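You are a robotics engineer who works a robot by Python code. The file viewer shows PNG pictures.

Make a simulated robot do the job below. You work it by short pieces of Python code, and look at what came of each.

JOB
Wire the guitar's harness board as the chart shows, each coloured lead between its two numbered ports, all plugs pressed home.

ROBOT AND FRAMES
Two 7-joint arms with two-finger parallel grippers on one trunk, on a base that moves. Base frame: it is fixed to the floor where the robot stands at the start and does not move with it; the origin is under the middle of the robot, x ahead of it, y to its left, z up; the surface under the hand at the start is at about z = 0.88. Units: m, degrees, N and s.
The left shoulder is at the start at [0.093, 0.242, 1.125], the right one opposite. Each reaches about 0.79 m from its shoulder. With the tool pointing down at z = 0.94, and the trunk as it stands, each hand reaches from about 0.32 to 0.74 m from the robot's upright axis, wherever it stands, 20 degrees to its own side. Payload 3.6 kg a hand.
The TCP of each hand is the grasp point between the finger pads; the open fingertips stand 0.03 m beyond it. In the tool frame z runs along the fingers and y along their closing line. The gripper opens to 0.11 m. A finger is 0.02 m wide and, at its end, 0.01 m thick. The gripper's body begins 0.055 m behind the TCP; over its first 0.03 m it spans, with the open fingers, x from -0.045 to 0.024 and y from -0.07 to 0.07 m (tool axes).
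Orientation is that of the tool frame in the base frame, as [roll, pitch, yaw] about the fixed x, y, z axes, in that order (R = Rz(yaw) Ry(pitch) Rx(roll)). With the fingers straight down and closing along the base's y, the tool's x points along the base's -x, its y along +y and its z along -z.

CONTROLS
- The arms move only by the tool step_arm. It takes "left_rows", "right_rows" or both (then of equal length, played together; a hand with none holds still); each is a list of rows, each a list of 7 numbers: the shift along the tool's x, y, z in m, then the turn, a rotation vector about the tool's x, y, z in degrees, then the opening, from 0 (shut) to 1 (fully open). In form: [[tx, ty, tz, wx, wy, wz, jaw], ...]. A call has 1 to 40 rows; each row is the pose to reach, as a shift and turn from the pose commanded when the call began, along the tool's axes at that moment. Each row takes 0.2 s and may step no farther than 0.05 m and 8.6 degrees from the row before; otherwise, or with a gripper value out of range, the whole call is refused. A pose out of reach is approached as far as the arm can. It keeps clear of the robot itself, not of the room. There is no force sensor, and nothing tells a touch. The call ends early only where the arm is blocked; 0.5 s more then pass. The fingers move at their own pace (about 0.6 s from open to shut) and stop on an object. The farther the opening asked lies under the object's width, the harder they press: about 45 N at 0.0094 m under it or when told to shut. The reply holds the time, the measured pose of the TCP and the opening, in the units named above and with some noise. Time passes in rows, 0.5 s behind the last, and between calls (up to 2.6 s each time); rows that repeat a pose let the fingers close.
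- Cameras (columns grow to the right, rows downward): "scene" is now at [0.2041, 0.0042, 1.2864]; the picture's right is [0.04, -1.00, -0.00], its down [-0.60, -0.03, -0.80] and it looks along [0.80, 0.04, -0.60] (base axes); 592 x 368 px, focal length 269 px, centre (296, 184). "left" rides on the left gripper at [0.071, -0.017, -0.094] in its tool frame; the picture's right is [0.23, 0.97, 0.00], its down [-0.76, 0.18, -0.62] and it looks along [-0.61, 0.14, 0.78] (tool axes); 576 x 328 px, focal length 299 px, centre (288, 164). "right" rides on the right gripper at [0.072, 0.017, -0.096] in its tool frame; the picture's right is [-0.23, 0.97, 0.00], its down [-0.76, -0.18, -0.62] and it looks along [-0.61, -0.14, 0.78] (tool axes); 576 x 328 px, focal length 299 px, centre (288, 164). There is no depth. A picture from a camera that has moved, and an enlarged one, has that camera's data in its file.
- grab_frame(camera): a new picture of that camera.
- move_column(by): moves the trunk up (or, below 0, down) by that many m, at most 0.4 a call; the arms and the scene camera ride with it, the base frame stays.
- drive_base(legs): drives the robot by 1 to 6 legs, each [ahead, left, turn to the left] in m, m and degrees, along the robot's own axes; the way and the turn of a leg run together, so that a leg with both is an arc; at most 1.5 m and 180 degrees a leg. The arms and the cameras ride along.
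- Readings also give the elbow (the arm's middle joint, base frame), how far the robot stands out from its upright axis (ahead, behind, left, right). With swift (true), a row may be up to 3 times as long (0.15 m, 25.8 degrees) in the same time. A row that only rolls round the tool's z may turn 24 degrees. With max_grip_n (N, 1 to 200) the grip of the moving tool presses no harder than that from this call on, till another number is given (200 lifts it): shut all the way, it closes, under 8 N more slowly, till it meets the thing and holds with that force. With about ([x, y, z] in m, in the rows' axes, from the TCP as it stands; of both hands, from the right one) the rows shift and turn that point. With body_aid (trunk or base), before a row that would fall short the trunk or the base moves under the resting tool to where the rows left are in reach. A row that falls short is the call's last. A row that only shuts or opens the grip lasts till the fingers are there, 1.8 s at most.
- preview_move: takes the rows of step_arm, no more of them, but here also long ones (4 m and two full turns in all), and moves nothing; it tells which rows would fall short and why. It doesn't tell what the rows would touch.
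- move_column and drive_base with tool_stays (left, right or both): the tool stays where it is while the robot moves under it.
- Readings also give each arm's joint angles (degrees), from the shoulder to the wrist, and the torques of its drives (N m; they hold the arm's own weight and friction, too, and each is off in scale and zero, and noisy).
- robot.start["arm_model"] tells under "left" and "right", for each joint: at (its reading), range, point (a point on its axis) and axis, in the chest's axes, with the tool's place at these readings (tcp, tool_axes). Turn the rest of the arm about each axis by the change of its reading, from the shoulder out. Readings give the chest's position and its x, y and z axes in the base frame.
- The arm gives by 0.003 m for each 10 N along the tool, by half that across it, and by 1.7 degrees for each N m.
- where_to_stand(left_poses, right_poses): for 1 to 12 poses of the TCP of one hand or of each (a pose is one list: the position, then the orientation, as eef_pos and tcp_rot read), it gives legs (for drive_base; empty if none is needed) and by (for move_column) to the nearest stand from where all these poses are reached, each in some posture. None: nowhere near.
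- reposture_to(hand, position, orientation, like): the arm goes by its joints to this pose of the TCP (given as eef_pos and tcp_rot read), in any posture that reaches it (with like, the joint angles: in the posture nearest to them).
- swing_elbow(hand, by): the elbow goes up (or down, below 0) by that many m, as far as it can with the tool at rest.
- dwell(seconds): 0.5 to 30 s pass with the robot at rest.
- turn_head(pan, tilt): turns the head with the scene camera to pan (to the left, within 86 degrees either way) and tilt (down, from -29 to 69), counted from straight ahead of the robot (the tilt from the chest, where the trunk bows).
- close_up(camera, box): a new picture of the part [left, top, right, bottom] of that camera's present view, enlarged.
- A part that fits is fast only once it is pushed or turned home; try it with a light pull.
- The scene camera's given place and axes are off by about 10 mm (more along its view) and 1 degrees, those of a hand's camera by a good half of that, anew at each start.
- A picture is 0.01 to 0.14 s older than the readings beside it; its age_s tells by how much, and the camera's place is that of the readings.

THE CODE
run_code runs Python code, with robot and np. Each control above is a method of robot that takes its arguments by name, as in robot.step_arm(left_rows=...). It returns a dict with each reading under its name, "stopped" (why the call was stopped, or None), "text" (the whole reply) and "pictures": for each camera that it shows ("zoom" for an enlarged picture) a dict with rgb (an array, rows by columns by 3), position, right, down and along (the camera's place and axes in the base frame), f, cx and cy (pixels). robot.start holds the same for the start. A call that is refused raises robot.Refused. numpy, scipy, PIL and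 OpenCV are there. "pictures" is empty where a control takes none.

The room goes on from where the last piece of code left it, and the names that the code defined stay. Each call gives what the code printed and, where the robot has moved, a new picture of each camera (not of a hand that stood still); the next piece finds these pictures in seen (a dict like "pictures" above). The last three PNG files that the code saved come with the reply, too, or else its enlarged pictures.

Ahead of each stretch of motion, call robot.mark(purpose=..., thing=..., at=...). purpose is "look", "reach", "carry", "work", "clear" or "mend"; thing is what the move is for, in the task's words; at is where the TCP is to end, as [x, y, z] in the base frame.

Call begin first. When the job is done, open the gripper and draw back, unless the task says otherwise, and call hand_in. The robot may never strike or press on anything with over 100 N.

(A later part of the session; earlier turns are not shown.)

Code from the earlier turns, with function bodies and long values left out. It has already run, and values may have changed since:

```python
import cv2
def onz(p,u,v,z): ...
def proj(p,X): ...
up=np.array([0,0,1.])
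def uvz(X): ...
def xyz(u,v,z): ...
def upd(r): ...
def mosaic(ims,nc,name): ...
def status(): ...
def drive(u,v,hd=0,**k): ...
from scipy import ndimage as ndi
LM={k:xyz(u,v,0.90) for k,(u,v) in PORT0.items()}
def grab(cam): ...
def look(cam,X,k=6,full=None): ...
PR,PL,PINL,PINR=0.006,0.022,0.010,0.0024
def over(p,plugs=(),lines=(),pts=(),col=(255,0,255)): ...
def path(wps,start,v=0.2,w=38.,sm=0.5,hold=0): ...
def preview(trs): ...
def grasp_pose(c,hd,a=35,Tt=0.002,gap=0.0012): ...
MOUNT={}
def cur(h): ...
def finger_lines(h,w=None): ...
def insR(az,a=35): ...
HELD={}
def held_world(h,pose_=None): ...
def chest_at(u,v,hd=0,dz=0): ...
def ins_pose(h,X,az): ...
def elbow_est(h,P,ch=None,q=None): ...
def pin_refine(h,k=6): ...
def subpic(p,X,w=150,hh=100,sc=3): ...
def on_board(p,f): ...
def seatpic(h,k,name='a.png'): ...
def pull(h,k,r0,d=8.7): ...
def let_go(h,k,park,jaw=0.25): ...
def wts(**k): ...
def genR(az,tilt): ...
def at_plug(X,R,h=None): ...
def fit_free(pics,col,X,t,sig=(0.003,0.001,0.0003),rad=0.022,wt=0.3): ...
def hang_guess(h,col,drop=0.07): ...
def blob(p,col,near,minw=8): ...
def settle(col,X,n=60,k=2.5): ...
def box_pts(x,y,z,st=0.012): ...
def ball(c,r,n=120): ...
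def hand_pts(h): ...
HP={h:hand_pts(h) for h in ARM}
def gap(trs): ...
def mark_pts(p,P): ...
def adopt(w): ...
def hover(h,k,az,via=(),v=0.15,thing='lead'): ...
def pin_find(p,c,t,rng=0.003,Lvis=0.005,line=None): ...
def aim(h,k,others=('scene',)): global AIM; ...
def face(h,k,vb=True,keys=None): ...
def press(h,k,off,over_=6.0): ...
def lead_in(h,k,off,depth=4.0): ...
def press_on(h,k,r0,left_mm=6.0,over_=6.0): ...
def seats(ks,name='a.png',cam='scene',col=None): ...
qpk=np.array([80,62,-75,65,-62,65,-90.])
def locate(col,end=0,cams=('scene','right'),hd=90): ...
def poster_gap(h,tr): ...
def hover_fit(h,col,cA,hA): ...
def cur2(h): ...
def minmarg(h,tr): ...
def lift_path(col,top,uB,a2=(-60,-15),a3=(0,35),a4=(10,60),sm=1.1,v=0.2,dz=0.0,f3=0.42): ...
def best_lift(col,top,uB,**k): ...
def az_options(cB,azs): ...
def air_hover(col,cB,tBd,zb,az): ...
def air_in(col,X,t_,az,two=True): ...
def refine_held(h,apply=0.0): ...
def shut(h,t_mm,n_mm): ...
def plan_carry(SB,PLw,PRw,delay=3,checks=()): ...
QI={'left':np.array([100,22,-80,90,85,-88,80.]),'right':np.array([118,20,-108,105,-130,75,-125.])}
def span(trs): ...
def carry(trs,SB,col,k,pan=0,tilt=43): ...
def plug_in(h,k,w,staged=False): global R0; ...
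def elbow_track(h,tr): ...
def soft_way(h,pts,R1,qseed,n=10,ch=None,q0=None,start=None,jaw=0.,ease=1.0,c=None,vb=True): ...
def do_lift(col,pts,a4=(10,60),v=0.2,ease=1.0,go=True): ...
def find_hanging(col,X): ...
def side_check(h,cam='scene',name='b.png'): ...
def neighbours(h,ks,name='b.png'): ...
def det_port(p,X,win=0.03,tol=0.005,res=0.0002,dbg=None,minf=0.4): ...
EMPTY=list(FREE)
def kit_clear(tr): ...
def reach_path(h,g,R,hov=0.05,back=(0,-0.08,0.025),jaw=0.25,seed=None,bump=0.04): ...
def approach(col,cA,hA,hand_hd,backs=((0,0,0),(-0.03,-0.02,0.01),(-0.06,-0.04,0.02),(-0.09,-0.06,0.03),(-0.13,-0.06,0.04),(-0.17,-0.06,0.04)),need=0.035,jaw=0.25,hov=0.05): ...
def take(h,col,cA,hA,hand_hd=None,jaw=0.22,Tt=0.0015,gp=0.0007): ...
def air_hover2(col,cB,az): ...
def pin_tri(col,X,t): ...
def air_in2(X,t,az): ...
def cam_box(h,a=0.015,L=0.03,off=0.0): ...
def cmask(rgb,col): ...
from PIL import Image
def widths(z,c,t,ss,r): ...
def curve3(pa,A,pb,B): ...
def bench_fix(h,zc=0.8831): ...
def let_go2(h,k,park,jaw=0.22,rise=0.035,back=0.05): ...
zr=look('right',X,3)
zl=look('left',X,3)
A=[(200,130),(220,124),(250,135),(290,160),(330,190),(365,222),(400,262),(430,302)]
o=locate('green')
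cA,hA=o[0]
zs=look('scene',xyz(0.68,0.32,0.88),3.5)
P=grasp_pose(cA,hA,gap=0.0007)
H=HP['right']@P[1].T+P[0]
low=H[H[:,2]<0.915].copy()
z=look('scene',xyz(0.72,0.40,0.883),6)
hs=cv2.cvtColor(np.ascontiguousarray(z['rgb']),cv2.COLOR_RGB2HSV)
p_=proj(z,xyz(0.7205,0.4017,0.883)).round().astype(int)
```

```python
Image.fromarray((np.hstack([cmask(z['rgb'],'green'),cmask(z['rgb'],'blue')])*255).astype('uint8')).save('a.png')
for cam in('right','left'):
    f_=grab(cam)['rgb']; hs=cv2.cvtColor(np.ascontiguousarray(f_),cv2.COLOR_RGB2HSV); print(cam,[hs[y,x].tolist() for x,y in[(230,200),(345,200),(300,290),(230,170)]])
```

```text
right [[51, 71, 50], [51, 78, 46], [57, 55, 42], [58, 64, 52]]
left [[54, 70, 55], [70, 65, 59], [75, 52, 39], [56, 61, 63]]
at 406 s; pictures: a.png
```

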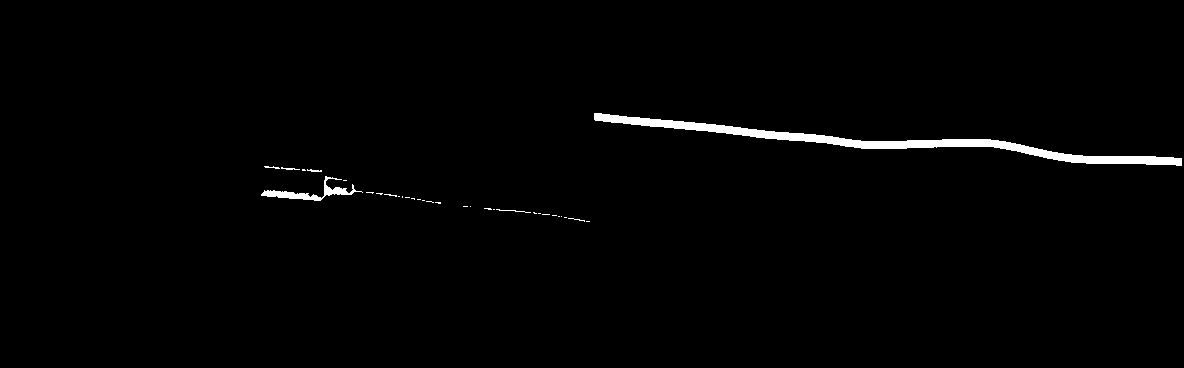

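```python
_cmask0=cmask
def cmask(rgb,col):
    if col!='green': return _cmask0(rgb,col)
    hs=cv2.cvtColor(cv2.GaussianBlur(np.ascontiguousarray(rgb).astype('uint8'),(3,3),0),cv2.COLOR_RGB2HSV).astype(int); H,S,V=hs[...,0],hs[...,1],hs[...,2]
    m=(H>40)&(H<73)&((S>100)|((S>58)&(V>170)))
    return ndi.binary_fill_holes(ndi.binary_closing(m,iterations=2)).astype('float32')
o=locate('green'); cA,hA=o[0]
z=look('scene',cA,6); Image.fromarray((cmask(z['rgb'],'green')*255).astype('uint8')).save('b.png')
m=cmask(z['rgb'],'blue')
for x in(250,280,300,330,360,400): ys=np.nonzero(m[:,x])[0]; print(uvz(onz(z,x,ys.mean()+0.5,0.879)).round(4))
```

```text
scene [0.7211 0.4011 0.8825] 90.3
[0.7432 0.4183 0.879 ]
[0.7425 0.4074 0.879 ]
[0.7434 0.4003 0.879 ]
[0.7452 0.3895 0.879 ]
[0.7471 0.3788 0.879 ]
[0.7488 0.3645 0.879 ]
at 406 s; pictures: a.png, b.png
```

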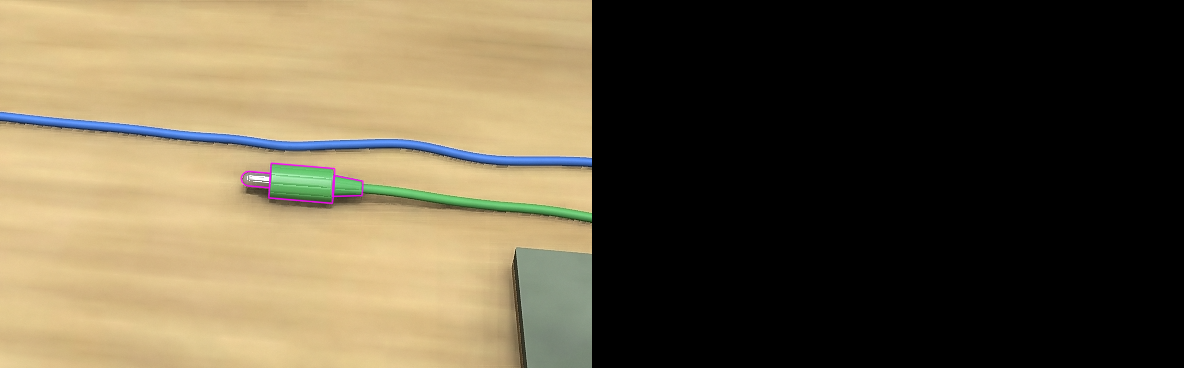

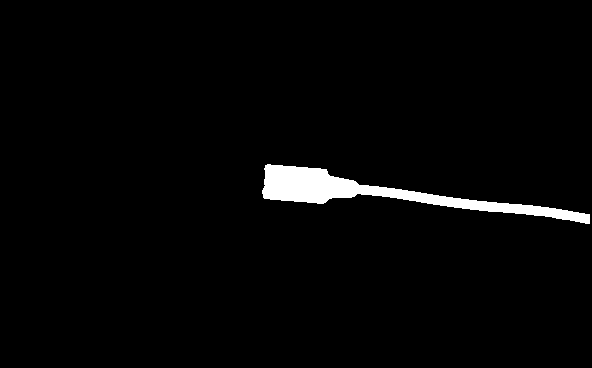

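```python
res=approach('green',cA,hA,90.3,jaw=0.19); print(res)
```

```text
pick posture (array([ 75.,  59., -73.,  95., -75.,  50., -68.]), 49, np.float64(0.0), array([ 0.54, -0.  ,  1.05])) poster at the end 0.104
(0, 0, 0) 20 poster 0.104 lowest 0.928 over the kit 0.948
hands 0.22
right err mm [-0.5  1.4  1.3] (reading [-0.5  0.6 -0.8] ) deg [-0.3   0.27 -0.01] rows 20 w 0.0218
[0.72   0.4039 0.8825] 90.72224790229434
(array([0.8104, 0.1574, 0.8825]), np.float64(90.72224790229434))
at 411 s; pictures: scene, right, a.png
```

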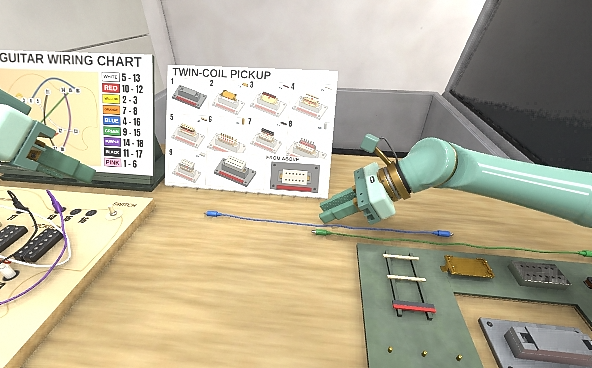

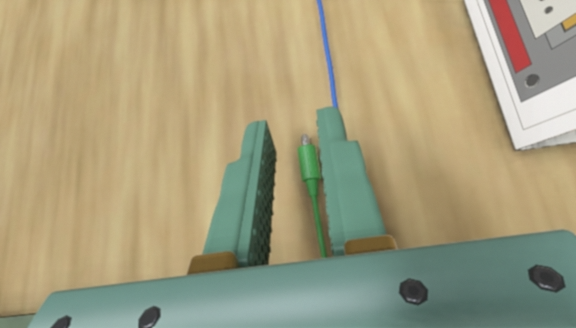

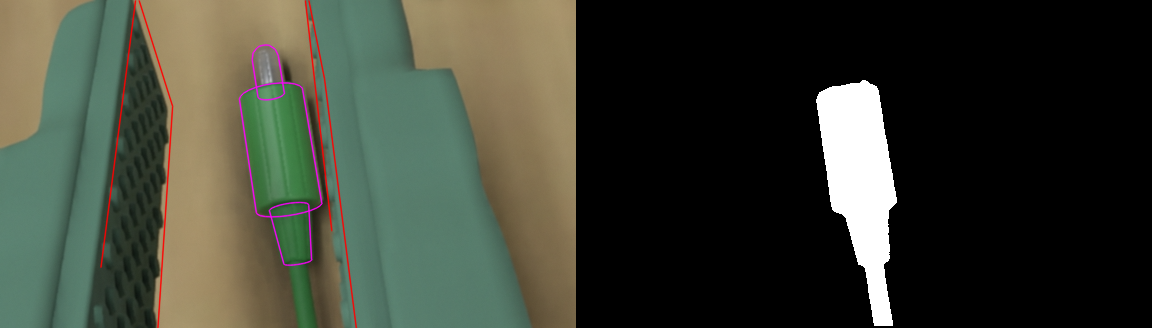

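```python
cA,hA=res; take('right','green',cA+xyz(-0.0015,0,0),hA,jaw=0.19,Tt=0.0015); bench_fix('right')
pts=[xyz(0.725,0.44,1.10),xyz(0.715,0.51,1.29),xyz(0.64,0.53,1.392)]
do_lift('green',pts,(10,64),go=False)
```

```text
right err mm [-0.7 -0.4  1.7] (reading [-0.5 -1.7  0.6] ) deg [-0.1  -0.22 -0.03] rows 7 w 0.0101
force [ 0.9 -0.7 -2.1]
by bench height [-1.86 -3.99 -0.69] by mid-plane [-4.31  0.62 -0.12]
by scene [-3.26 -1.35 -0.37] miss 0.49
top q [ 151.   21.  -84.   87. -130.   99. -150.] 19 0.0
26 margin 19 every row is in reach poster 0.085 hands 0.2 elbow v -0.0
at 413 s; pictures: scene, right, a.png, b.png
```

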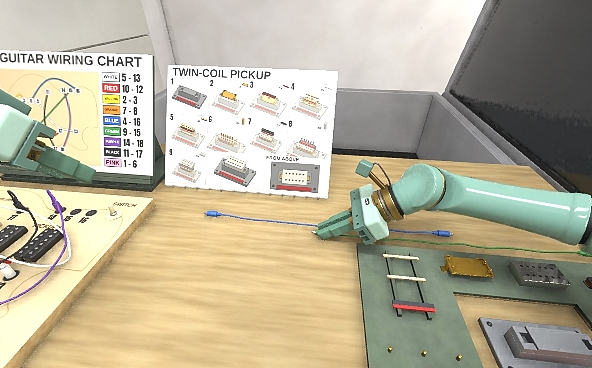

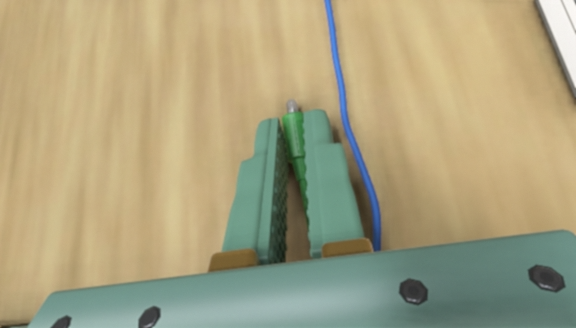

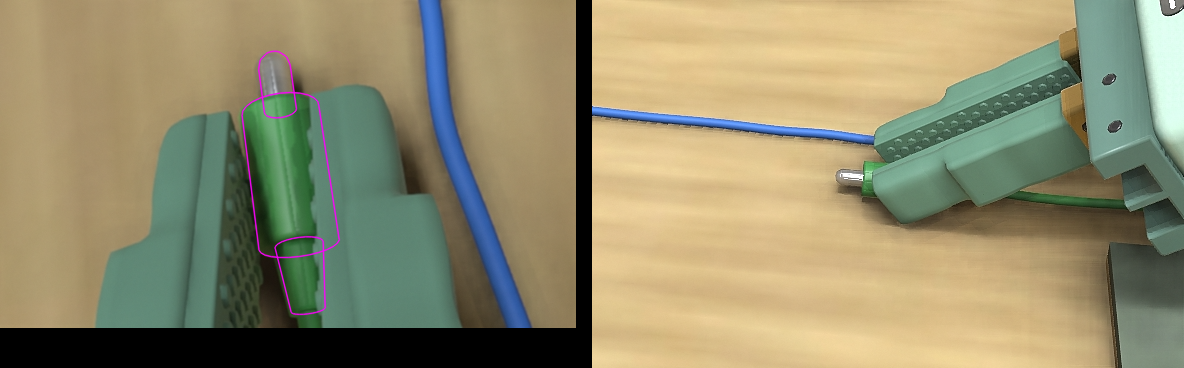

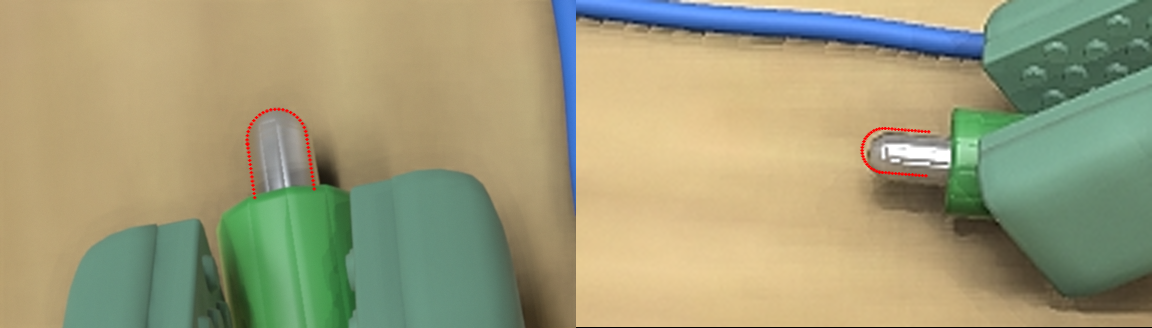

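```python
res=do_lift('green',pts,(10,64)); status(); print(res and (uvz(res[0]),res[1]))
if res: cB,tBd,zb=res; az_options(cB,[-35,-45])
```

```text
top q [ 151.   21.  -84.   87. -130.   99. -150.] 19 0.0
26 margin 19 every row is in reach poster 0.085 hands 0.2 elbow v -0.0
right err mm [ 2.3 -0.7 -3.4] (reading [ 1.4 -0.9 -0.3] ) deg [-0.72  0.18  0.22] rows 26 w 0.01
22 [[436. 428. 421. 417. 411. 406. 402. 397. 394. 391. 388. 386. 384. 381. 380. 378. 377. 376. 376. 376. 376. 376.]
 [215. 214. 214. 213. 212. 212. 211. 211. 211. 210. 209. 209. 209. 209. 208. 209. 208. 207. 208. 207. 208. 207.]]
hanging: by size [0.6474 0.4807 0.9413] by lead length [0.6417 0.4795 0.9474] [ 0.0006 -0.0468 -0.9989]
t 418.3 base uv [0.1107 0.3594] hd 22.1 out [0.601, 0.296, 0.53, 0.394] chest [0.1804 0.3879 1.1284] pitch 11.9
  left [0.5656 0.7398 1.1105] z [ 0.59 -0.07 -0.81] w 0.0351 q [117.9, 50.1, -83.9, 108.4, 112.3, -86.8, 57.2] elbow [0.22 0.91 1.19]
  right [0.6157 0.5138 1.4015] z [ 0.76  0.48 -0.44] w 0.01 q [160.3, 21.3, -96.5, 87.0, -115.6, 86.6, -144.1] elbow [0.47 0.15 1.38]
(array([0.6434, 0.4799, 0.9456]), array([-0.0141, -0.0447, -0.9989]))
-35 (array([ 95.,  15., -82.,  98.,  91., -77.,  49.]), 38, np.float64(0.0), array([0.37, 0.79, 1.09])) gap 0.17 0.17 ok
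-45 (array([ 94.,  16., -81.,  95.,  97., -75.,  33.]), 39, np.float64(0.0), array([0.37, 0.79, 1.09])) gap 0.18 0.18 ok
at 422 s; pictures: scene, right, a.png
```

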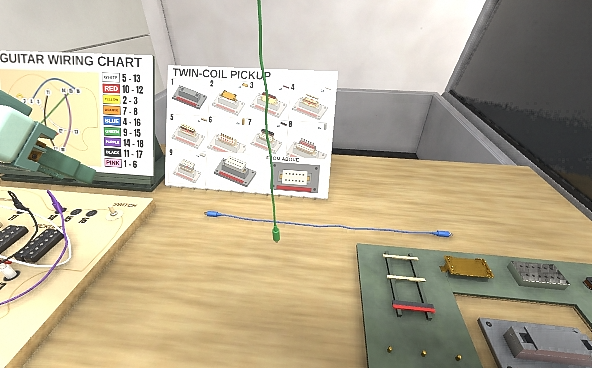

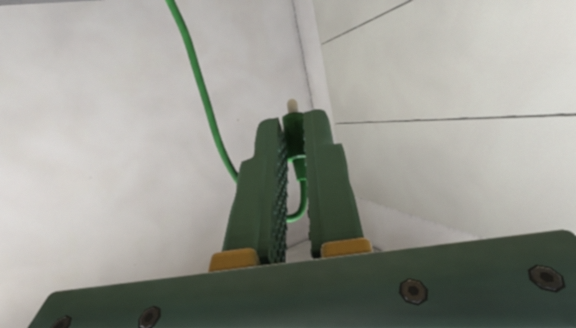

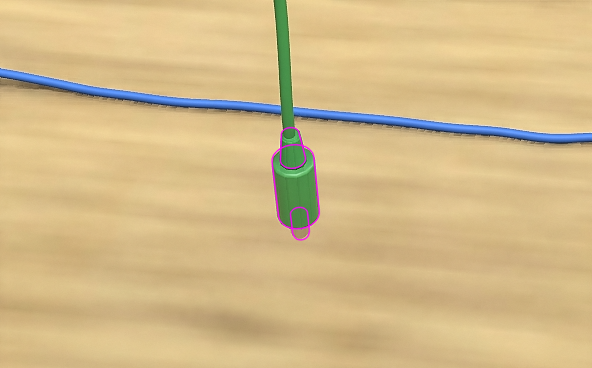

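```python
azB=-37; air_hover2('green',cB,azB); cB,tBd=pin_tri('green',cB,tBd)
```

```text
gap 0.18 (array([ 95.,  15., -82.,  97.,  92., -77.,  46.]), 38, np.float64(0.0), array([0.37, 0.79, 1.09]))
left err mm [2.2 0.3 0.2] (reading [ 2.5 -1.1  0.4] ) deg [-0.17 -0.07 -0.1 ] rows 10 w 0.0415
pin triangulated: plug at [0.6383 0.4847 0.9522] miss mm 0.1
at 425 s; pictures: scene, left, a.png
```

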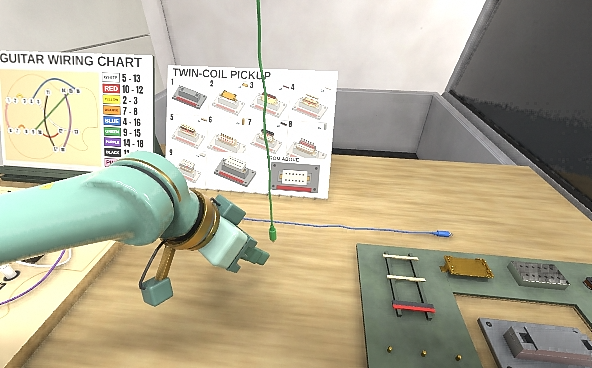

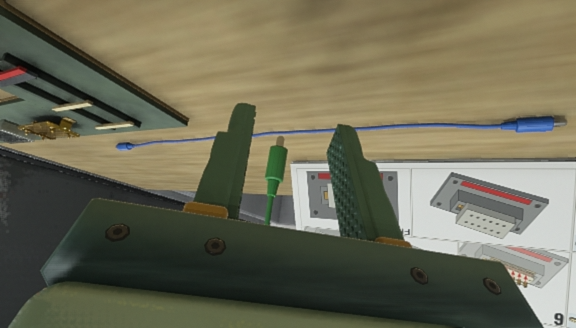

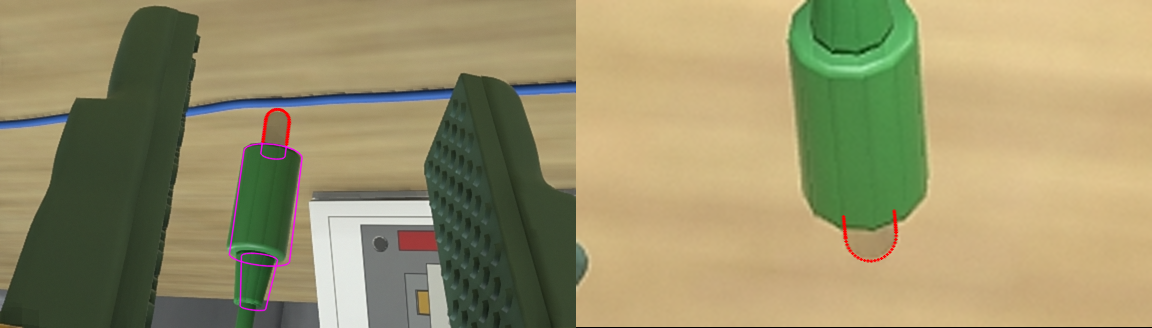

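```python
tn=air_in2(cB,-up,azB); print(tn)
```

```text
left err mm [-0.3 -0.5  0.5] (reading [ 0.4 -1.1  1.9] ) deg [ 0.02  0.14 -0.19] rows 5 w 0.0302
left plug centre from fingertip t,n,y mm [-1.5 -0.1  1.4] a 34.9 side 0.1
(np.float64(-1.521950408667938), np.float64(-0.14636018414827015))
at 426 s; pictures: scene, left, a.png
```

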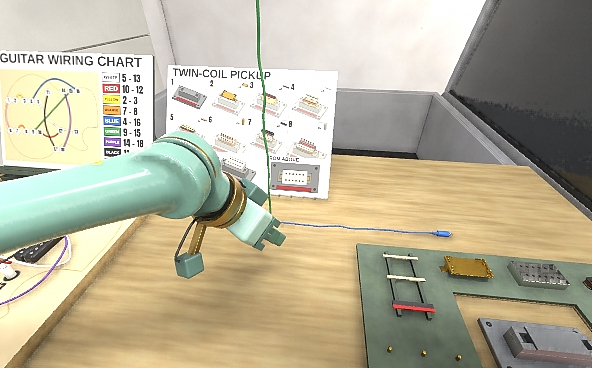

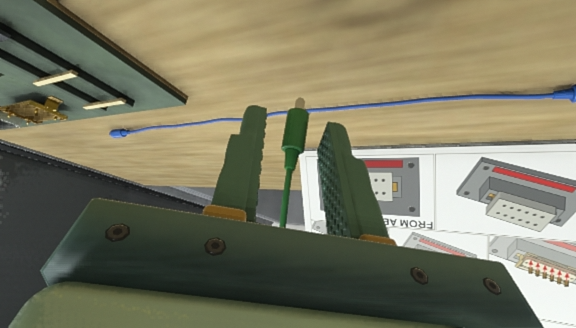

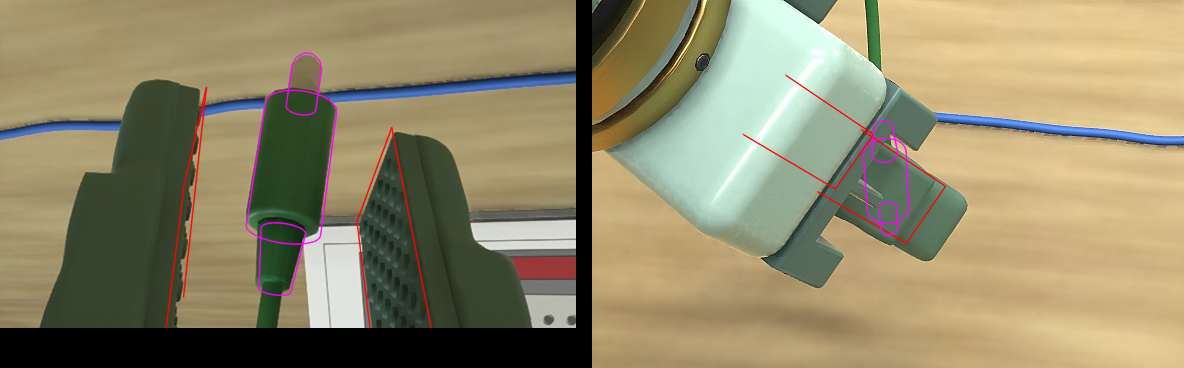

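```python
shut('left',*tn); a=refine_held('left',0.5); b=refine_held('right',0.3)
c,t=held_world('left'); c2,t2=held_world('right')
mosaic([a,b,over(look('left',c,3.2),[(c,t)]),over(look('right',c2,3.2),[(c2,t2)])],2,'a.png')
print({k:uvz(LM[k]).round(3).tolist() for k in(3,4,5,8,9,10)})
for SB in [(0.02,1.0,5),(0.02,1.03,0),(0.03,0.97,6),(0.02,0.96,0)]:
    ch=chest_at(*SB); print(SB)
    for h,k,az in[('left',9,0),('left',9,-6),('left',4,-3),('right',15,10),('right',16,10)]: print('  ',h,k,az,elbow_est(h,ins_pose(h,LM[k],az),ch,q=QI[h]))
```

```text
w 0.0105
left mid-plane asks -0.3 mm farther; held t,n,y [-1.47  0.04  0.12]
right mid-plane asks -0.0 mm farther; held t,n,y [-1.76 -3.98 -0.13]
{3: [0.65, 1.17, 0.9], 4: [0.65, 1.134, 0.9], 5: [0.65, 1.098, 0.9], 8: [0.528, 1.169, 0.9], 9: [0.528, 1.133, 0.9], 10: [0.528, 1.097, 0.9]}
(0.02, 1.0, 5)
   left 9 0 (array([  94.,   33.,  -89.,  124.,   82., -108.,  121.]), 20, np.float64(0.0), array([0.35, 1.42, 1.09]))
   left 9 -6 (array([  93.,   36.,  -87.,  125.,   80., -103.,  111.]), 19, np.float64(0.0), array([0.35, 1.43, 1.08]))
   left 4 -3 (array([ 89.,  26., -80.,  96.,  77., -94.,  90.]), 48, np.float64(0.0), array([0.37, 1.38, 1.07]))
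   right 15 10 (array([ 113.,   29., -112.,   92., -133.,   66., -128.]), 31, np.float64(0.0), array([0.43, 0.67, 1.17]))
   right 16 10 (array([ 113.,   35., -112.,   95., -133.,   65., -130.]), 31, np.float64(0.0), array([0.42, 0.64, 1.17]))
(0.02, 1.03, 0)
   left 9 0 (array([  96.,   34.,  -91.,  127.,   85., -111.,  129.]), 17, np.float64(0.0), array([0.39, 1.42, 1.1 ]))
   left 9 -6 (array([  94.,   37.,  -89.,  128.,   82., -107.,  119.]), 16, np.float64(0.0), array([0.38, 1.43, 1.09]))
   left 4 -3 (array([ 89.,  29., -80., 100.,  78., -97.,  97.]), 44, np.float64(0.0), array([0.4 , 1.4 , 1.07]))
   right 15 10 (array([ 112.,   25., -112.,   88., -129.,   63., -132.]), 35, np.float64(0.0), array([0.41, 0.68, 1.17]))
   right 16 10 (array([ 112.,   31., -112.,   90., -129.,   62., -135.]), 35, np.float64(0.0), array([0.39, 0.65, 1.17]))
(0.03, 0.97, 6)
   left 9 0 (array([  94.,   38.,  -89.,  128.,   81., -106.,  117.]), 16, np.float64(0.0), array([0.34, 1.42, 1.09]))
   left 9 -6 (array([  92.,   41.,  -87.,  128.,   79., -100.,  108.]), 16, np.float64(0.0), array([0.33, 1.43, 1.08]))
   left 4 -3 (array([ 89.,  30., -79.,  99.,  77., -93.,  88.]), 45, np.float64(0.0), array([0.36, 1.38, 1.06]))
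   right 15 10 (array([ 114.,   26., -113.,   93., -134.,   68., -123.]), 30, np.float64(0.0), array([0.45, 0.66, 1.17]))
   right 16 10 (array([ 114.,   32., -113.,   97., -135.,   67., -126.]), 29, np.float64(0.0), array([0.44, 0.63, 1.17]))
(0.02, 0.96, 0)
   left 9 0 (array([  94.,   48.,  -88.,  132.,   81., -105.,  118.]), 12, np.float64(0.0), array([0.34, 1.42, 1.09]))
   left 9 -6 (array([ 92.,  51., -86., 133.,  79., -99., 108.]), 11, np.float64(0.0), array([0.33, 1.43, 1.09]))
   left 4 -3 (array([ 87.,  40., -77., 104.,  77., -93.,  89.]), 40, np.float64(0.0), array([0.36, 1.38, 1.06]))
   right 15 10 (array([ 111.,   14., -111.,   81., -129.,   66., -129.]), 35, np.float64(0.0), array([0.42, 0.67, 1.17]))
   right 16 10 (array([ 112.,   20., -111.,   85., -129.,   64., -130.]), 35, np.float64(0.0), array([0.41, 0.64, 1.17]))
at 427 s; pictures: scene, left, a.png
```

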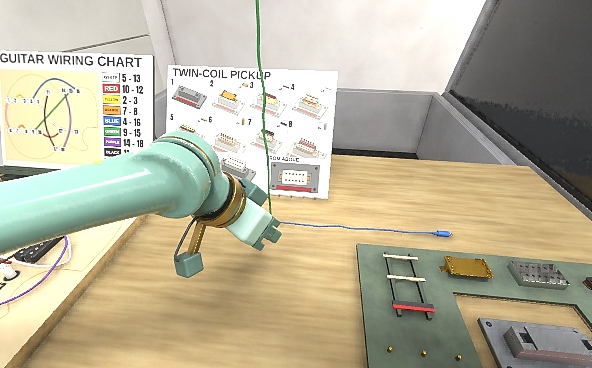

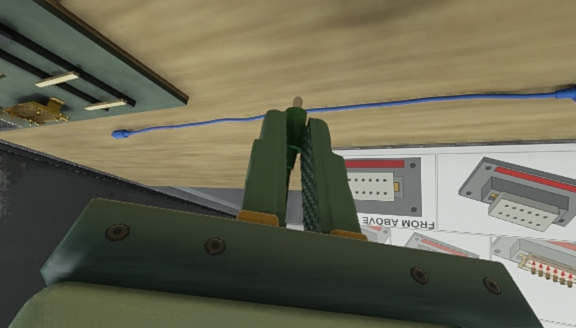

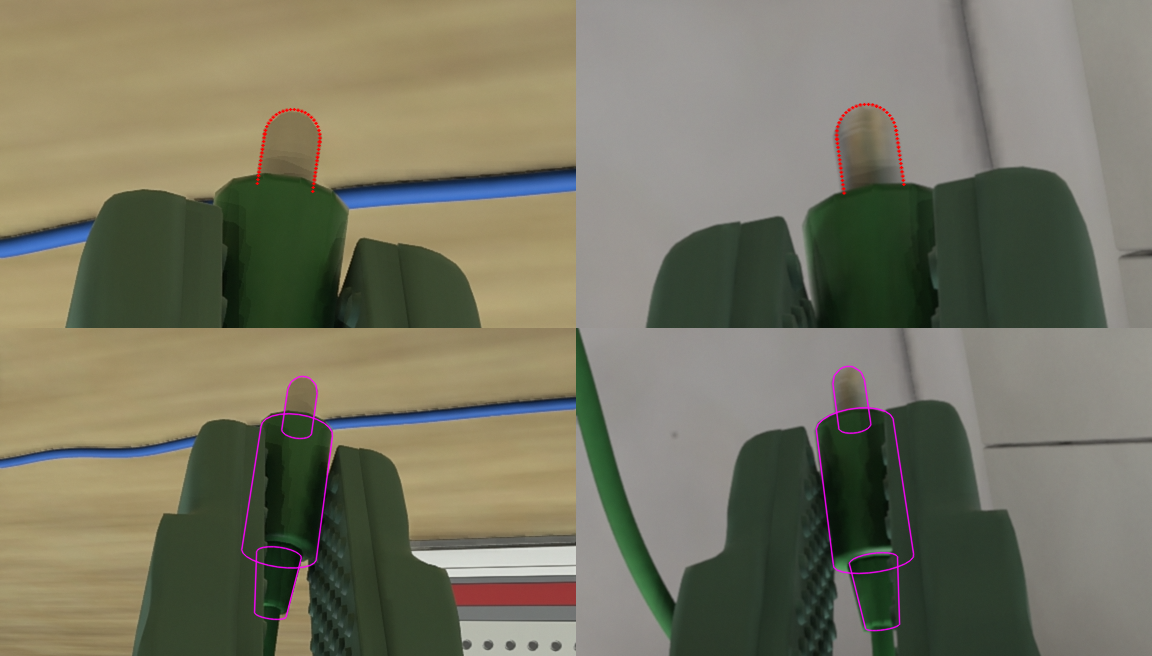

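```python
def cam_px(h,P,X):
    p,R=P[:2]; o=p+R@MOUNT[h][0]; A=R@MOUNT[h][1]; q=(X-o)@A; return (np.array([288,164])+299*q[:2]/q[2]).round(),round(q[2],2)
for SB in [(0.01,1.0,6),(0.01,0.97,10),(0.01,0.97,14)]:
    ch=chest_at(*SB); print(SB,elbow_est('left',ins_pose('left',LM[9],-2),ch,q=QI['left']),elbow_est('right',ins_pose('right',LM[15],10),ch,q=QI['right']))
    for W,az in[((0.52,0.82,1.11),28),((0.53,0.84,1.11),33),((0.55,0.84,1.11),38),((0.55,0.82,1.11),38)]:
        P=ins_pose('right',xyz(*W),az); print('   ',W,az,elbow_est('right',P,ch,q=QI['right'])[:2],cam_px('right',P,LM[9]+0.012*up))
```

```text
(0.01, 1.0, 6) (array([  93.,   32.,  -87.,  122.,   81., -105.,  115.]), 22, np.float64(0.0), array([0.34, 1.42, 1.08])) (array([ 113.,   30., -112.,   91., -132.,   66., -129.]), 32, np.float64(0.0), array([0.42, 0.67, 1.17]))
    (0.52, 0.82, 1.11) 28 (array([ 142.,   66.,  -99.,  126., -109.,   90., -166.]), 6) (array([542., -48.]), np.float64(0.32))
    (0.53, 0.84, 1.11) 33 (array([ 143.,   63., -102.,  123., -105.,   85., -169.]), 3) (array([514., -38.]), np.float64(0.32))
    (0.55, 0.84, 1.11) 38 (array([ 147.,   61., -110.,  117.,  -98.,   78., -172.]), 0) (array([509., -33.]), np.float64(0.33))
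    (0.55, 0.82, 1.11) 38 (array([ 149.,   64., -112.,  117.,  -97.,   79., -172.]), 0) (array([518., -27.]), np.float64(0.34))
(0.01, 0.97, 10) (array([  92.,   32.,  -86.,  119.,   80., -101.,  107.]), 25, np.float64(0.0), array([0.31, 1.41, 1.08])) (array([ 114.,   31., -113.,   93., -134.,   68., -125.]), 30, np.float64(0.0), array([0.44, 0.66, 1.17]))
    (0.52, 0.82, 1.11) 28 (array([ 141.,   67.,  -95.,  129., -112.,   95., -162.]), 10) (array([542., -48.]), np.float64(0.32))
    (0.53, 0.84, 1.11) 33 (array([ 142.,   64.,  -98.,  126., -109.,   89., -165.]), 7) (array([514., -38.]), np.float64(0.32))
    (0.55, 0.84, 1.11) 38 (array([ 145.,   63., -105.,  120., -103.,   83., -172.]), 0) (array([509., -33.]), np.float64(0.33))
    (0.55, 0.82, 1.11) 38 (array([ 149.,   66., -109.,  120., -101.,   83., -172.]), 0) (array([518., -27.]), np.float64(0.34))
(0.01, 0.97, 14) (array([  91.,   26.,  -85.,  115.,   79., -101.,  104.]), 29, np.float64(0.0), array([0.3 , 1.41, 1.07])) (array([ 114.,   38., -114.,   98., -137.,   70., -124.]), 27, np.float64(0.0), array([0.45, 0.65, 1.17]))
    (0.52, 0.82, 1.11) 28 (array([ 142.,   73.,  -94.,  131., -115.,  100., -164.]), 8) (array([542., -48.]), np.float64(0.32))
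    (0.53, 0.84, 1.11) 33 (array([ 142.,   70.,  -97.,  128., -111.,   95., -166.]), 6) (array([514., -38.]), np.float64(0.32))
    (0.55, 0.84, 1.11) 38 (array([ 147.,   69., -105.,  123., -106.,   88., -172.]), 0) (array([509., -33.]), np.float64(0.33))
    (0.55, 0.82, 1.11) 38 (array([ 151.,   72., -108.,  123., -105.,   89., -172.]), 0) (array([518., -27.]), np.float64(0.34))
at 427 s; pictures: none, as the robot has not moved
```

```python
def wait_pose(h,X,az,lean):
    R=insR(az,lean); return X+PL/2*up-R@HELD[h][0],R
for SB in [(0.01,0.98,9)]:
    ch=chest_at(*SB)
    for W,az,ln in[((0.52,0.82,1.10),28,18),((0.52,0.82,1.08),25,15),((0.50,0.82,1.08),25,15),((0.50,0.82,1.08),30,18),((0.50,0.84,1.08),25,18),((0.48,0.82,1.08),22,15)]:
        P=wait_pose('right',xyz(*W),az,ln); print('   ',W,az,ln,elbow_est('right',P,ch,q=QI['right'])[:2],cam_px('right',P,LM[9]+0.012*up),uvz(P[0]+P[1]@MOUNT['right'][0]).round(2))
```

```text
(0.52, 0.82, 1.1) 28 18 (array([ 149.,   56., -109.,  115., -101.,  102., -172.]), 0) (array([535.,  35.]), np.float64(0.35)) [0.41 0.78 1.21]
    (0.52, 0.82, 1.08) 25 15 (array([ 145.,   55., -108.,  115., -103.,  103., -171.]), 1) (array([559.,  44.]), np.float64(0.33)) [0.42 0.79 1.19]
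    (0.5, 0.82, 1.08) 25 15 (array([ 144.,   57., -104.,  119., -104.,  106., -169.]), 3) (array([543.,  59.]), np.float64(0.34)) [0.4  0.79 1.19]
    (0.5, 0.82, 1.08) 30 18 (array([ 145.,   60., -105.,  121., -103.,  102., -172.]), 0) (array([520.,  67.]), np.float64(0.36)) [0.39 0.78 1.19]
    (0.5, 0.84, 1.08) 25 18 (array([ 141.,   56., -101.,  121., -106.,  104., -163.]), 9) (array([528.,  45.]), np.float64(0.33)) [0.39 0.81 1.19]
    (0.48, 0.82, 1.08) 22 15 (array([ 142.,   58.,  -99.,  123., -106.,  110., -164.]), 8) (array([541.,  62.]), np.float64(0.34)) [0.37 0.8  1.19]
at 427 s; pictures: none, as the robot has not moved
```

```python
SB=(0.01,0.98,9)
PRw=wait_pose('right',xyz(0.485,0.84,1.09),23,19); print(cam_px('right',PRw,LM[9]+0.012*up))
trs=plan_carry(SB,ins_pose('left',LM[9]+0.17*up+xyz(0.01,0,0),-8),PRw,delay=1,checks=[('left',ins_pose('left',LM[9],-2)),('right',ins_pose('right',LM[15],10))])
print(span(trs)); print(poster_gap('left',trs['left']).min(),poster_gap('right',trs['right']).min(), kit_clear(trs['right']),minmarg('left',trs['left']),minmarg('right',trs['right']))
```

```text
(array([521.,  40.]), np.float64(0.34))
left (array([ 114.,   31.,  -78.,  112.,  109., -106.,   98.]), 32, np.float64(0.0), array([0.31, 1.41, 1.19]))
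right (array([ 140.,   56.,  -96.,  124., -107.,  108., -160.]), 12, np.float64(0.0), array([0.33, 0.54, 1.25]))
left (array([  92.,   32.,  -86.,  120.,   80., -103.,  109.]), 24, np.float64(0.0), array([0.32, 1.41, 1.08]))
right (array([ 113.,   31., -113.,   93., -134.,   68., -126.]), 30, np.float64(0.0), array([0.44, 0.66, 1.17]))
now at [0.573  0.6267 1.1044] [0.5935 0.3225 1.1291]
[0.17 0.16 0.15 0.13 0.11 0.1  0.11 0.12 0.13 0.14 0.14 0.15 0.16 0.16] every row is in reach
[0.432 0.413 0.378 0.337 0.3   0.273 0.258 0.255 0.257 0.262 0.271 0.283 0.292 0.295]
0.199 0.31 1.0975286618747138 31.469142802695345 11.3979394305955
at 427 s; pictures: scene
```

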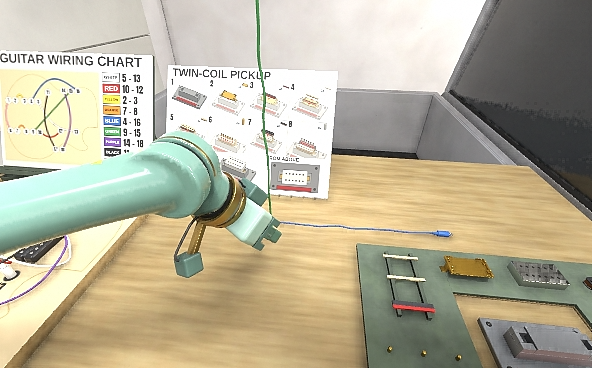

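```python
carry(trs,SB,'green',9,pan=0,tilt=41)
zs=look('scene',LM[9]+0.02*up,4.5); zr=look('right',LM[9]+0.02*up,3)
c2,t2=held_world('right'); sp=subpic(look('scene',c2+t2*0.006,6),c2+t2*0.006,288,184,2)
L=[np.array([LM[9],LM[9]+0.055*up])]
mosaic([over(zs,[],L),over(zr,[],L),over(sp,[(c2,t2)],finger_lines('right')),sp['rgb']],2,'a.png')
```

```text
left err mm [-0.9 -0.5  1.1] (reading [-0.8 -1.9  3.3] ) deg [-0.34  0.02 -0.06] rows 14 w 0.0105
right err mm [-0.8 -1.9  3.5] (reading [ 0.3 -3.5  3.8] ) deg [ 0.36  0.32 -0.01] rows 14 w 0.01
t 434.8 base uv [0.0135 0.9763] hd 8.6 out [0.556, 0.28, 0.441, 0.55] chest [0.0876 0.9883 1.1266] pitch 11.9
  left [0.5241 1.1292 1.1081] z [ 0.57 -0.08 -0.82] w 0.0104 q [125.6, 32.0, -90.7, 112.2, 109.4, -93.4, 94.4] elbow [0.3  1.41 1.24]
  right [0.4733 0.8262 1.1334] z [ 0.3   0.11 -0.95] w 0.01 q [148.3, 55.5, -104.2, 123.4, -102.8, 103.4, -159.8] elbow [0.32 0.54 1.26]
at 435 s; pictures: scene, right, left, a.png
```

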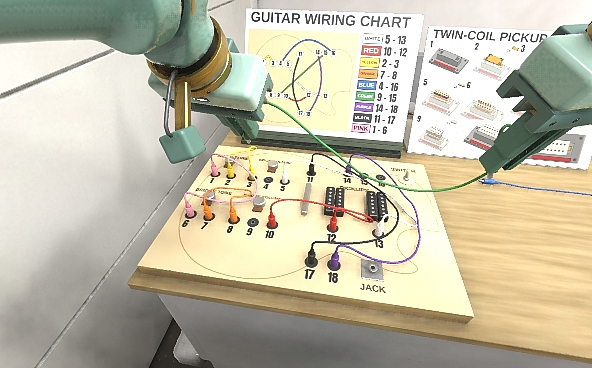

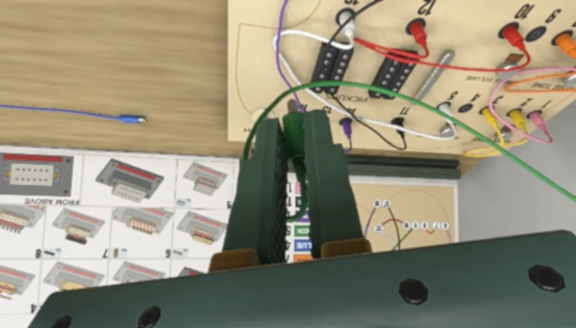

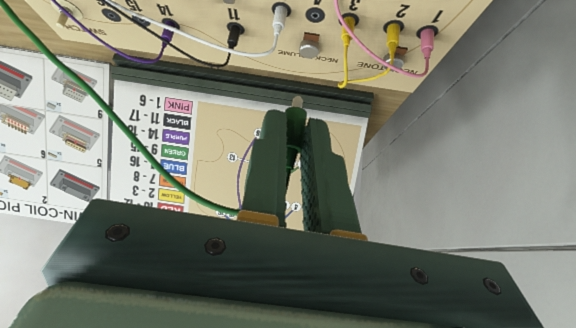

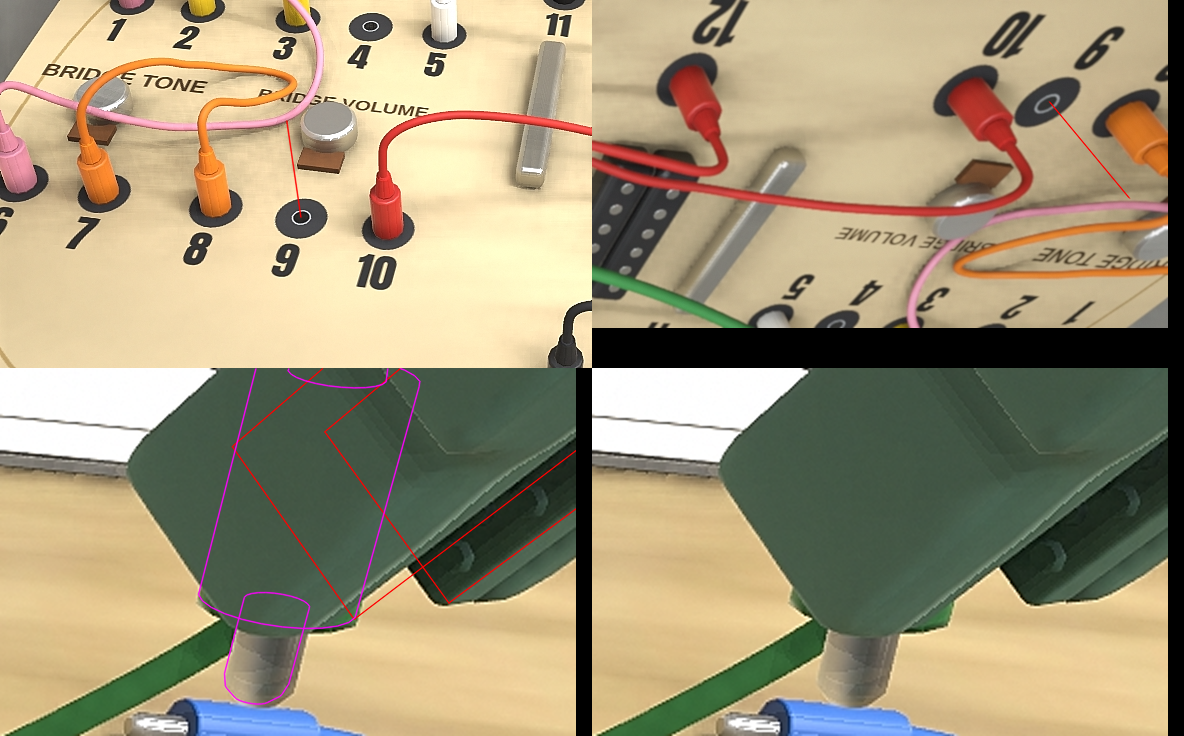

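```python
hover('left',9,-2,via=[ins_pose('left',LM[9]+0.075*up+xyz(-0.004,0,0),-2)],thing='green lead'); print(aim('left',9,('right','scene')))
```

```text
gap 0.16
left err mm [-0.4  1.3 -0.4] (reading [0.1 0.8 1. ] ) deg [0.   0.17 0.02] rows 9 w 0.0104
ports [1, 5, 6, 7, 8, 9, 10, 11, 14, 16] shift [ 0.65  0.74 -0.61] [ 0.13  0.03 -0.03] rms 0.34
own camera: face [-1.01  0.44 19.91] pin off the model by [ 0.05 -0.06  0.08] mid-plane: farther by 0.30
right : face [-0.15  0.54 19.42] farther by 0.99, miss -0.50 mm, angle 48 ports [1, 2, 3, 4, 5, 9, 10, 11, 12, 13, 14]
scene : face [-5.3  -0.08 22.32] farther by -4.95, miss -0.30 mm, angle 22 ports [4, 5, 8, 9, 10, 11, 12, 14, 15, 16, 17, 18]
{'own': array([-1.0102,  0.4367, 19.906 ]), 'mid': array([-0.751 ,  0.4681, 19.76  ]), 'right': array([-0.1531,  0.5403, 19.4231]), 'scene': array([-5.3013, -0.082 , 22.3241])}
at 437 s; pictures: scene, left, a.png
```

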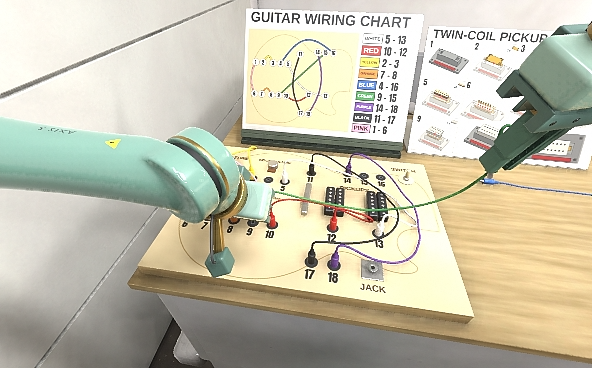

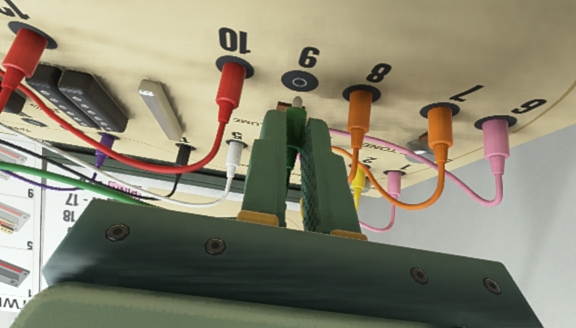

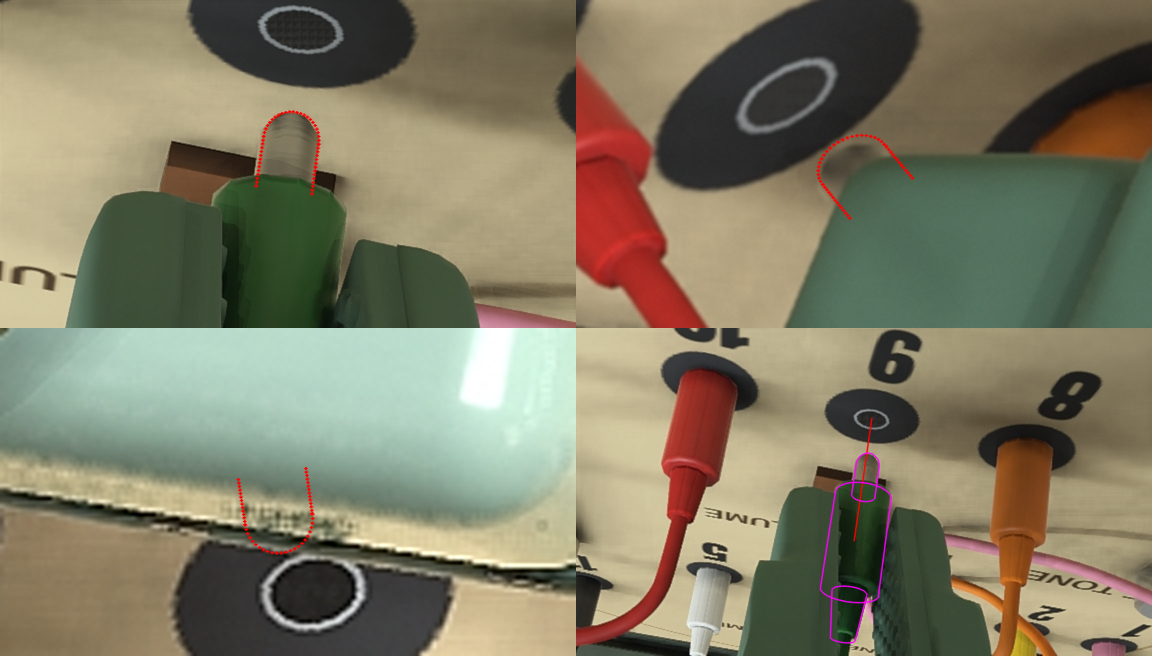

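```python
ok=plug_in('left',9,{'right':1}); print(ok)
```

```text
held t,n,y [-1.06 -0.87  0.19]
offset [-0.15  0.54 19.42]
pressed: face [-0.04  0.04  0.59] force [ -2.5   0.5 -12.5] w 0.0104
pulled: face [0.07 0.06 0.6 ] force [-1.   1.2  8.5]
True
at 440 s; pictures: scene, left, a.png
```

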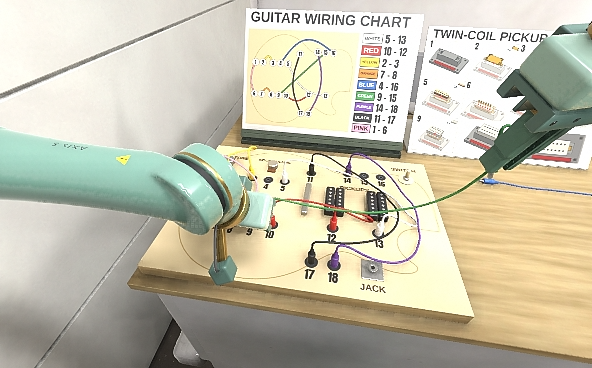

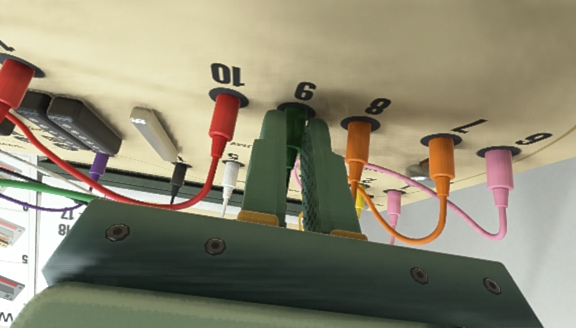

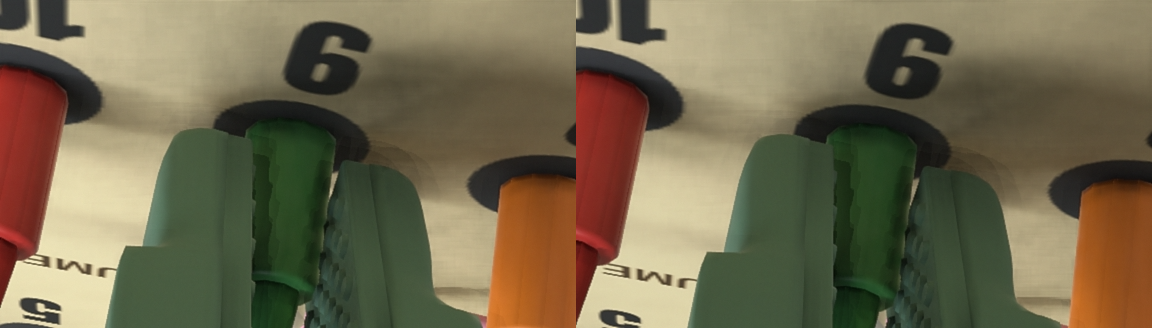

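```python
EMPTY.remove(9); park=(xyz(0.555,1.165,1.11),insR(-35,30)); print(cam_px('left',park,LM[15]+0.012*up),elbow_est('left',park,q=QI['left']))
let_go2('left',9,park,jaw=0.32,rise=0.04); seats([8,9,10],'b.png')
via=[ins_pose('right',xyz(0.63,0.885,1.07),14),ins_pose('right',xyz(0.707,0.927,0.995),10),ins_pose('right',xyz(0.707,0.929,0.945),10)]
trs={'right':path([(*P,0.) for P in via]+[(*ins_pose('right',LM[15]+0.0195*up,10),0.,0.10)],cur('right'),v=0.15)}
print(len(trs['right']),gap(trs).min(),preview(trs), minmarg('right',trs['right']),poster_gap('right',trs['right']).min())
print(np.array([uvz(p+R@(HELD['right'][0]+HELD['right'][1]*PL/2)) for p,R,_ in trs['right']]).round(3))
```

```text
(array([190.,  79.]), np.float64(0.41)) (array([ 107.,   35.,  -69.,   99.,  119., -103.,   53.]), 45, np.float64(0.0), array([0.31, 1.43, 1.16]))
left err mm [ 0.9  1.8 -1.5] (reading [ 0.7  0.4 -0.5] ) deg [-0.08  0.22  0.12] rows 10 w 0.0353
15 0.14 every row is in reach 12.121074489229585 0.066
[[0.491 0.832 1.093]
 [0.507 0.839 1.09 ]
 [0.533 0.849 1.085]
 [0.561 0.859 1.081]
 [0.589 0.87  1.076]
 [0.615 0.88  1.07 ]
 [0.639 0.89  1.059]
 [0.659 0.901 1.042]
 [0.677 0.911 1.024]
 [0.694 0.92  1.004]
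 [0.704 0.926 0.981]
 [0.706 0.928 0.957]
 [0.703 0.929 0.935]
 [0.7   0.929 0.924]
 [0.699 0.929 0.919]]
at 443 s; pictures: scene, left, b.png
```

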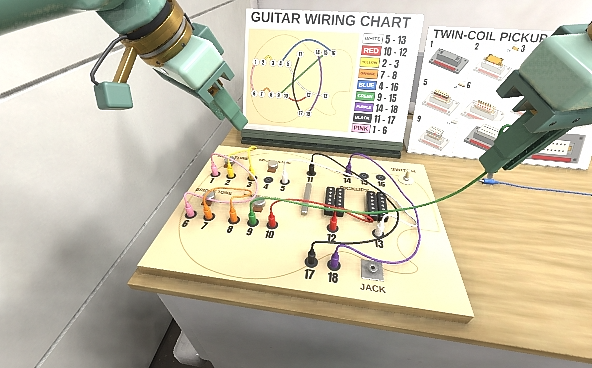

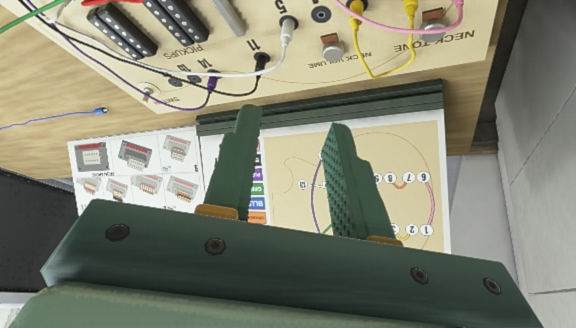

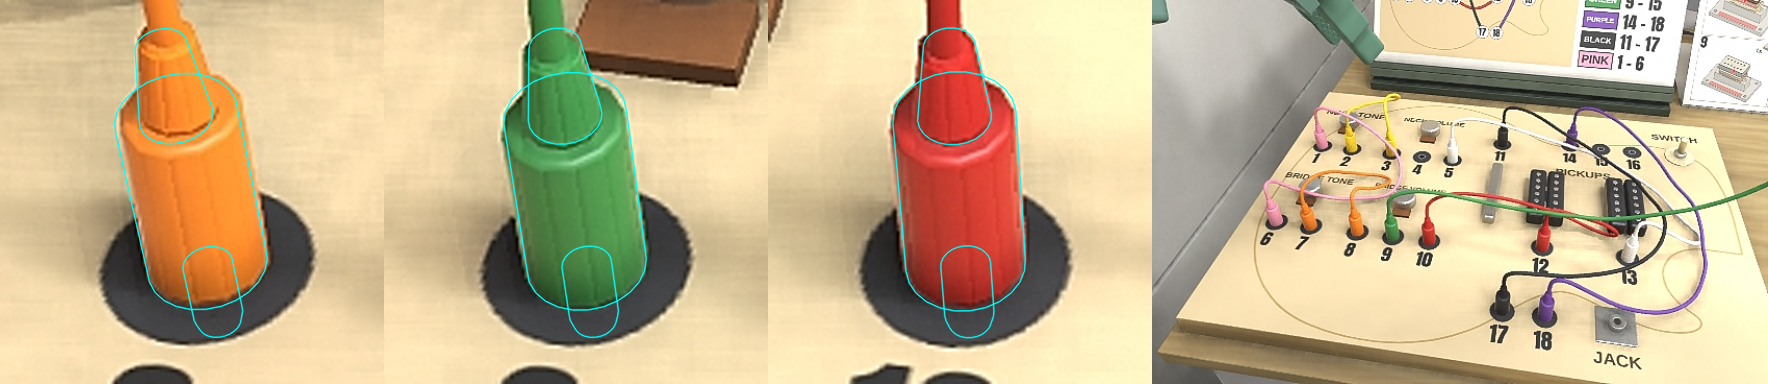

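```python
via=[ins_pose('right',xyz(0.66,0.90,1.085),13),ins_pose('right',xyz(0.708,0.927,1.02),10),ins_pose('right',xyz(0.707,0.929,0.945),10)]
hover('right',15,10,via=via,thing='green lead'); print(aim('right',15,('left','scene')))
```

```text
gap 0.14
right err mm [ 0.5 -0.4 -0.7] (reading [0.8 0.7 2. ] ) deg [ 0.17  0.14 -0.18] rows 15 w 0.01
ports [11, 15, 16] shift [ 0.63 -1.25 -0.3 ] [ 0.04 -0.01 -0.06] rms 0.36
own camera: face [-0.24  0.69 19.04] pin off the model by [-0.02 -0.13 -0.05] mid-plane: farther by -1.20
left : face [-1.    0.65 19.44] farther by -0.86, miss 0.39 mm, angle 45 ports [4, 5, 11, 15, 16]
scene : face [-2.47  0.57 20.22] farther by -2.52, miss 0.29 mm, angle 14 ports [1, 2, 3, 4, 5, 6, 7, 8, 9, 10, 11, 12, 13, 15, 17, 18]
{'own': array([-0.2409,  0.694 , 19.0375]), 'mid': array([-1.2998,  0.6354, 19.6018]), 'left': array([-0.9987,  0.6521, 19.4414]), 'scene': array([-2.466 ,  0.5709, 20.2234])}
at 446 s; pictures: scene, right, a.png
```

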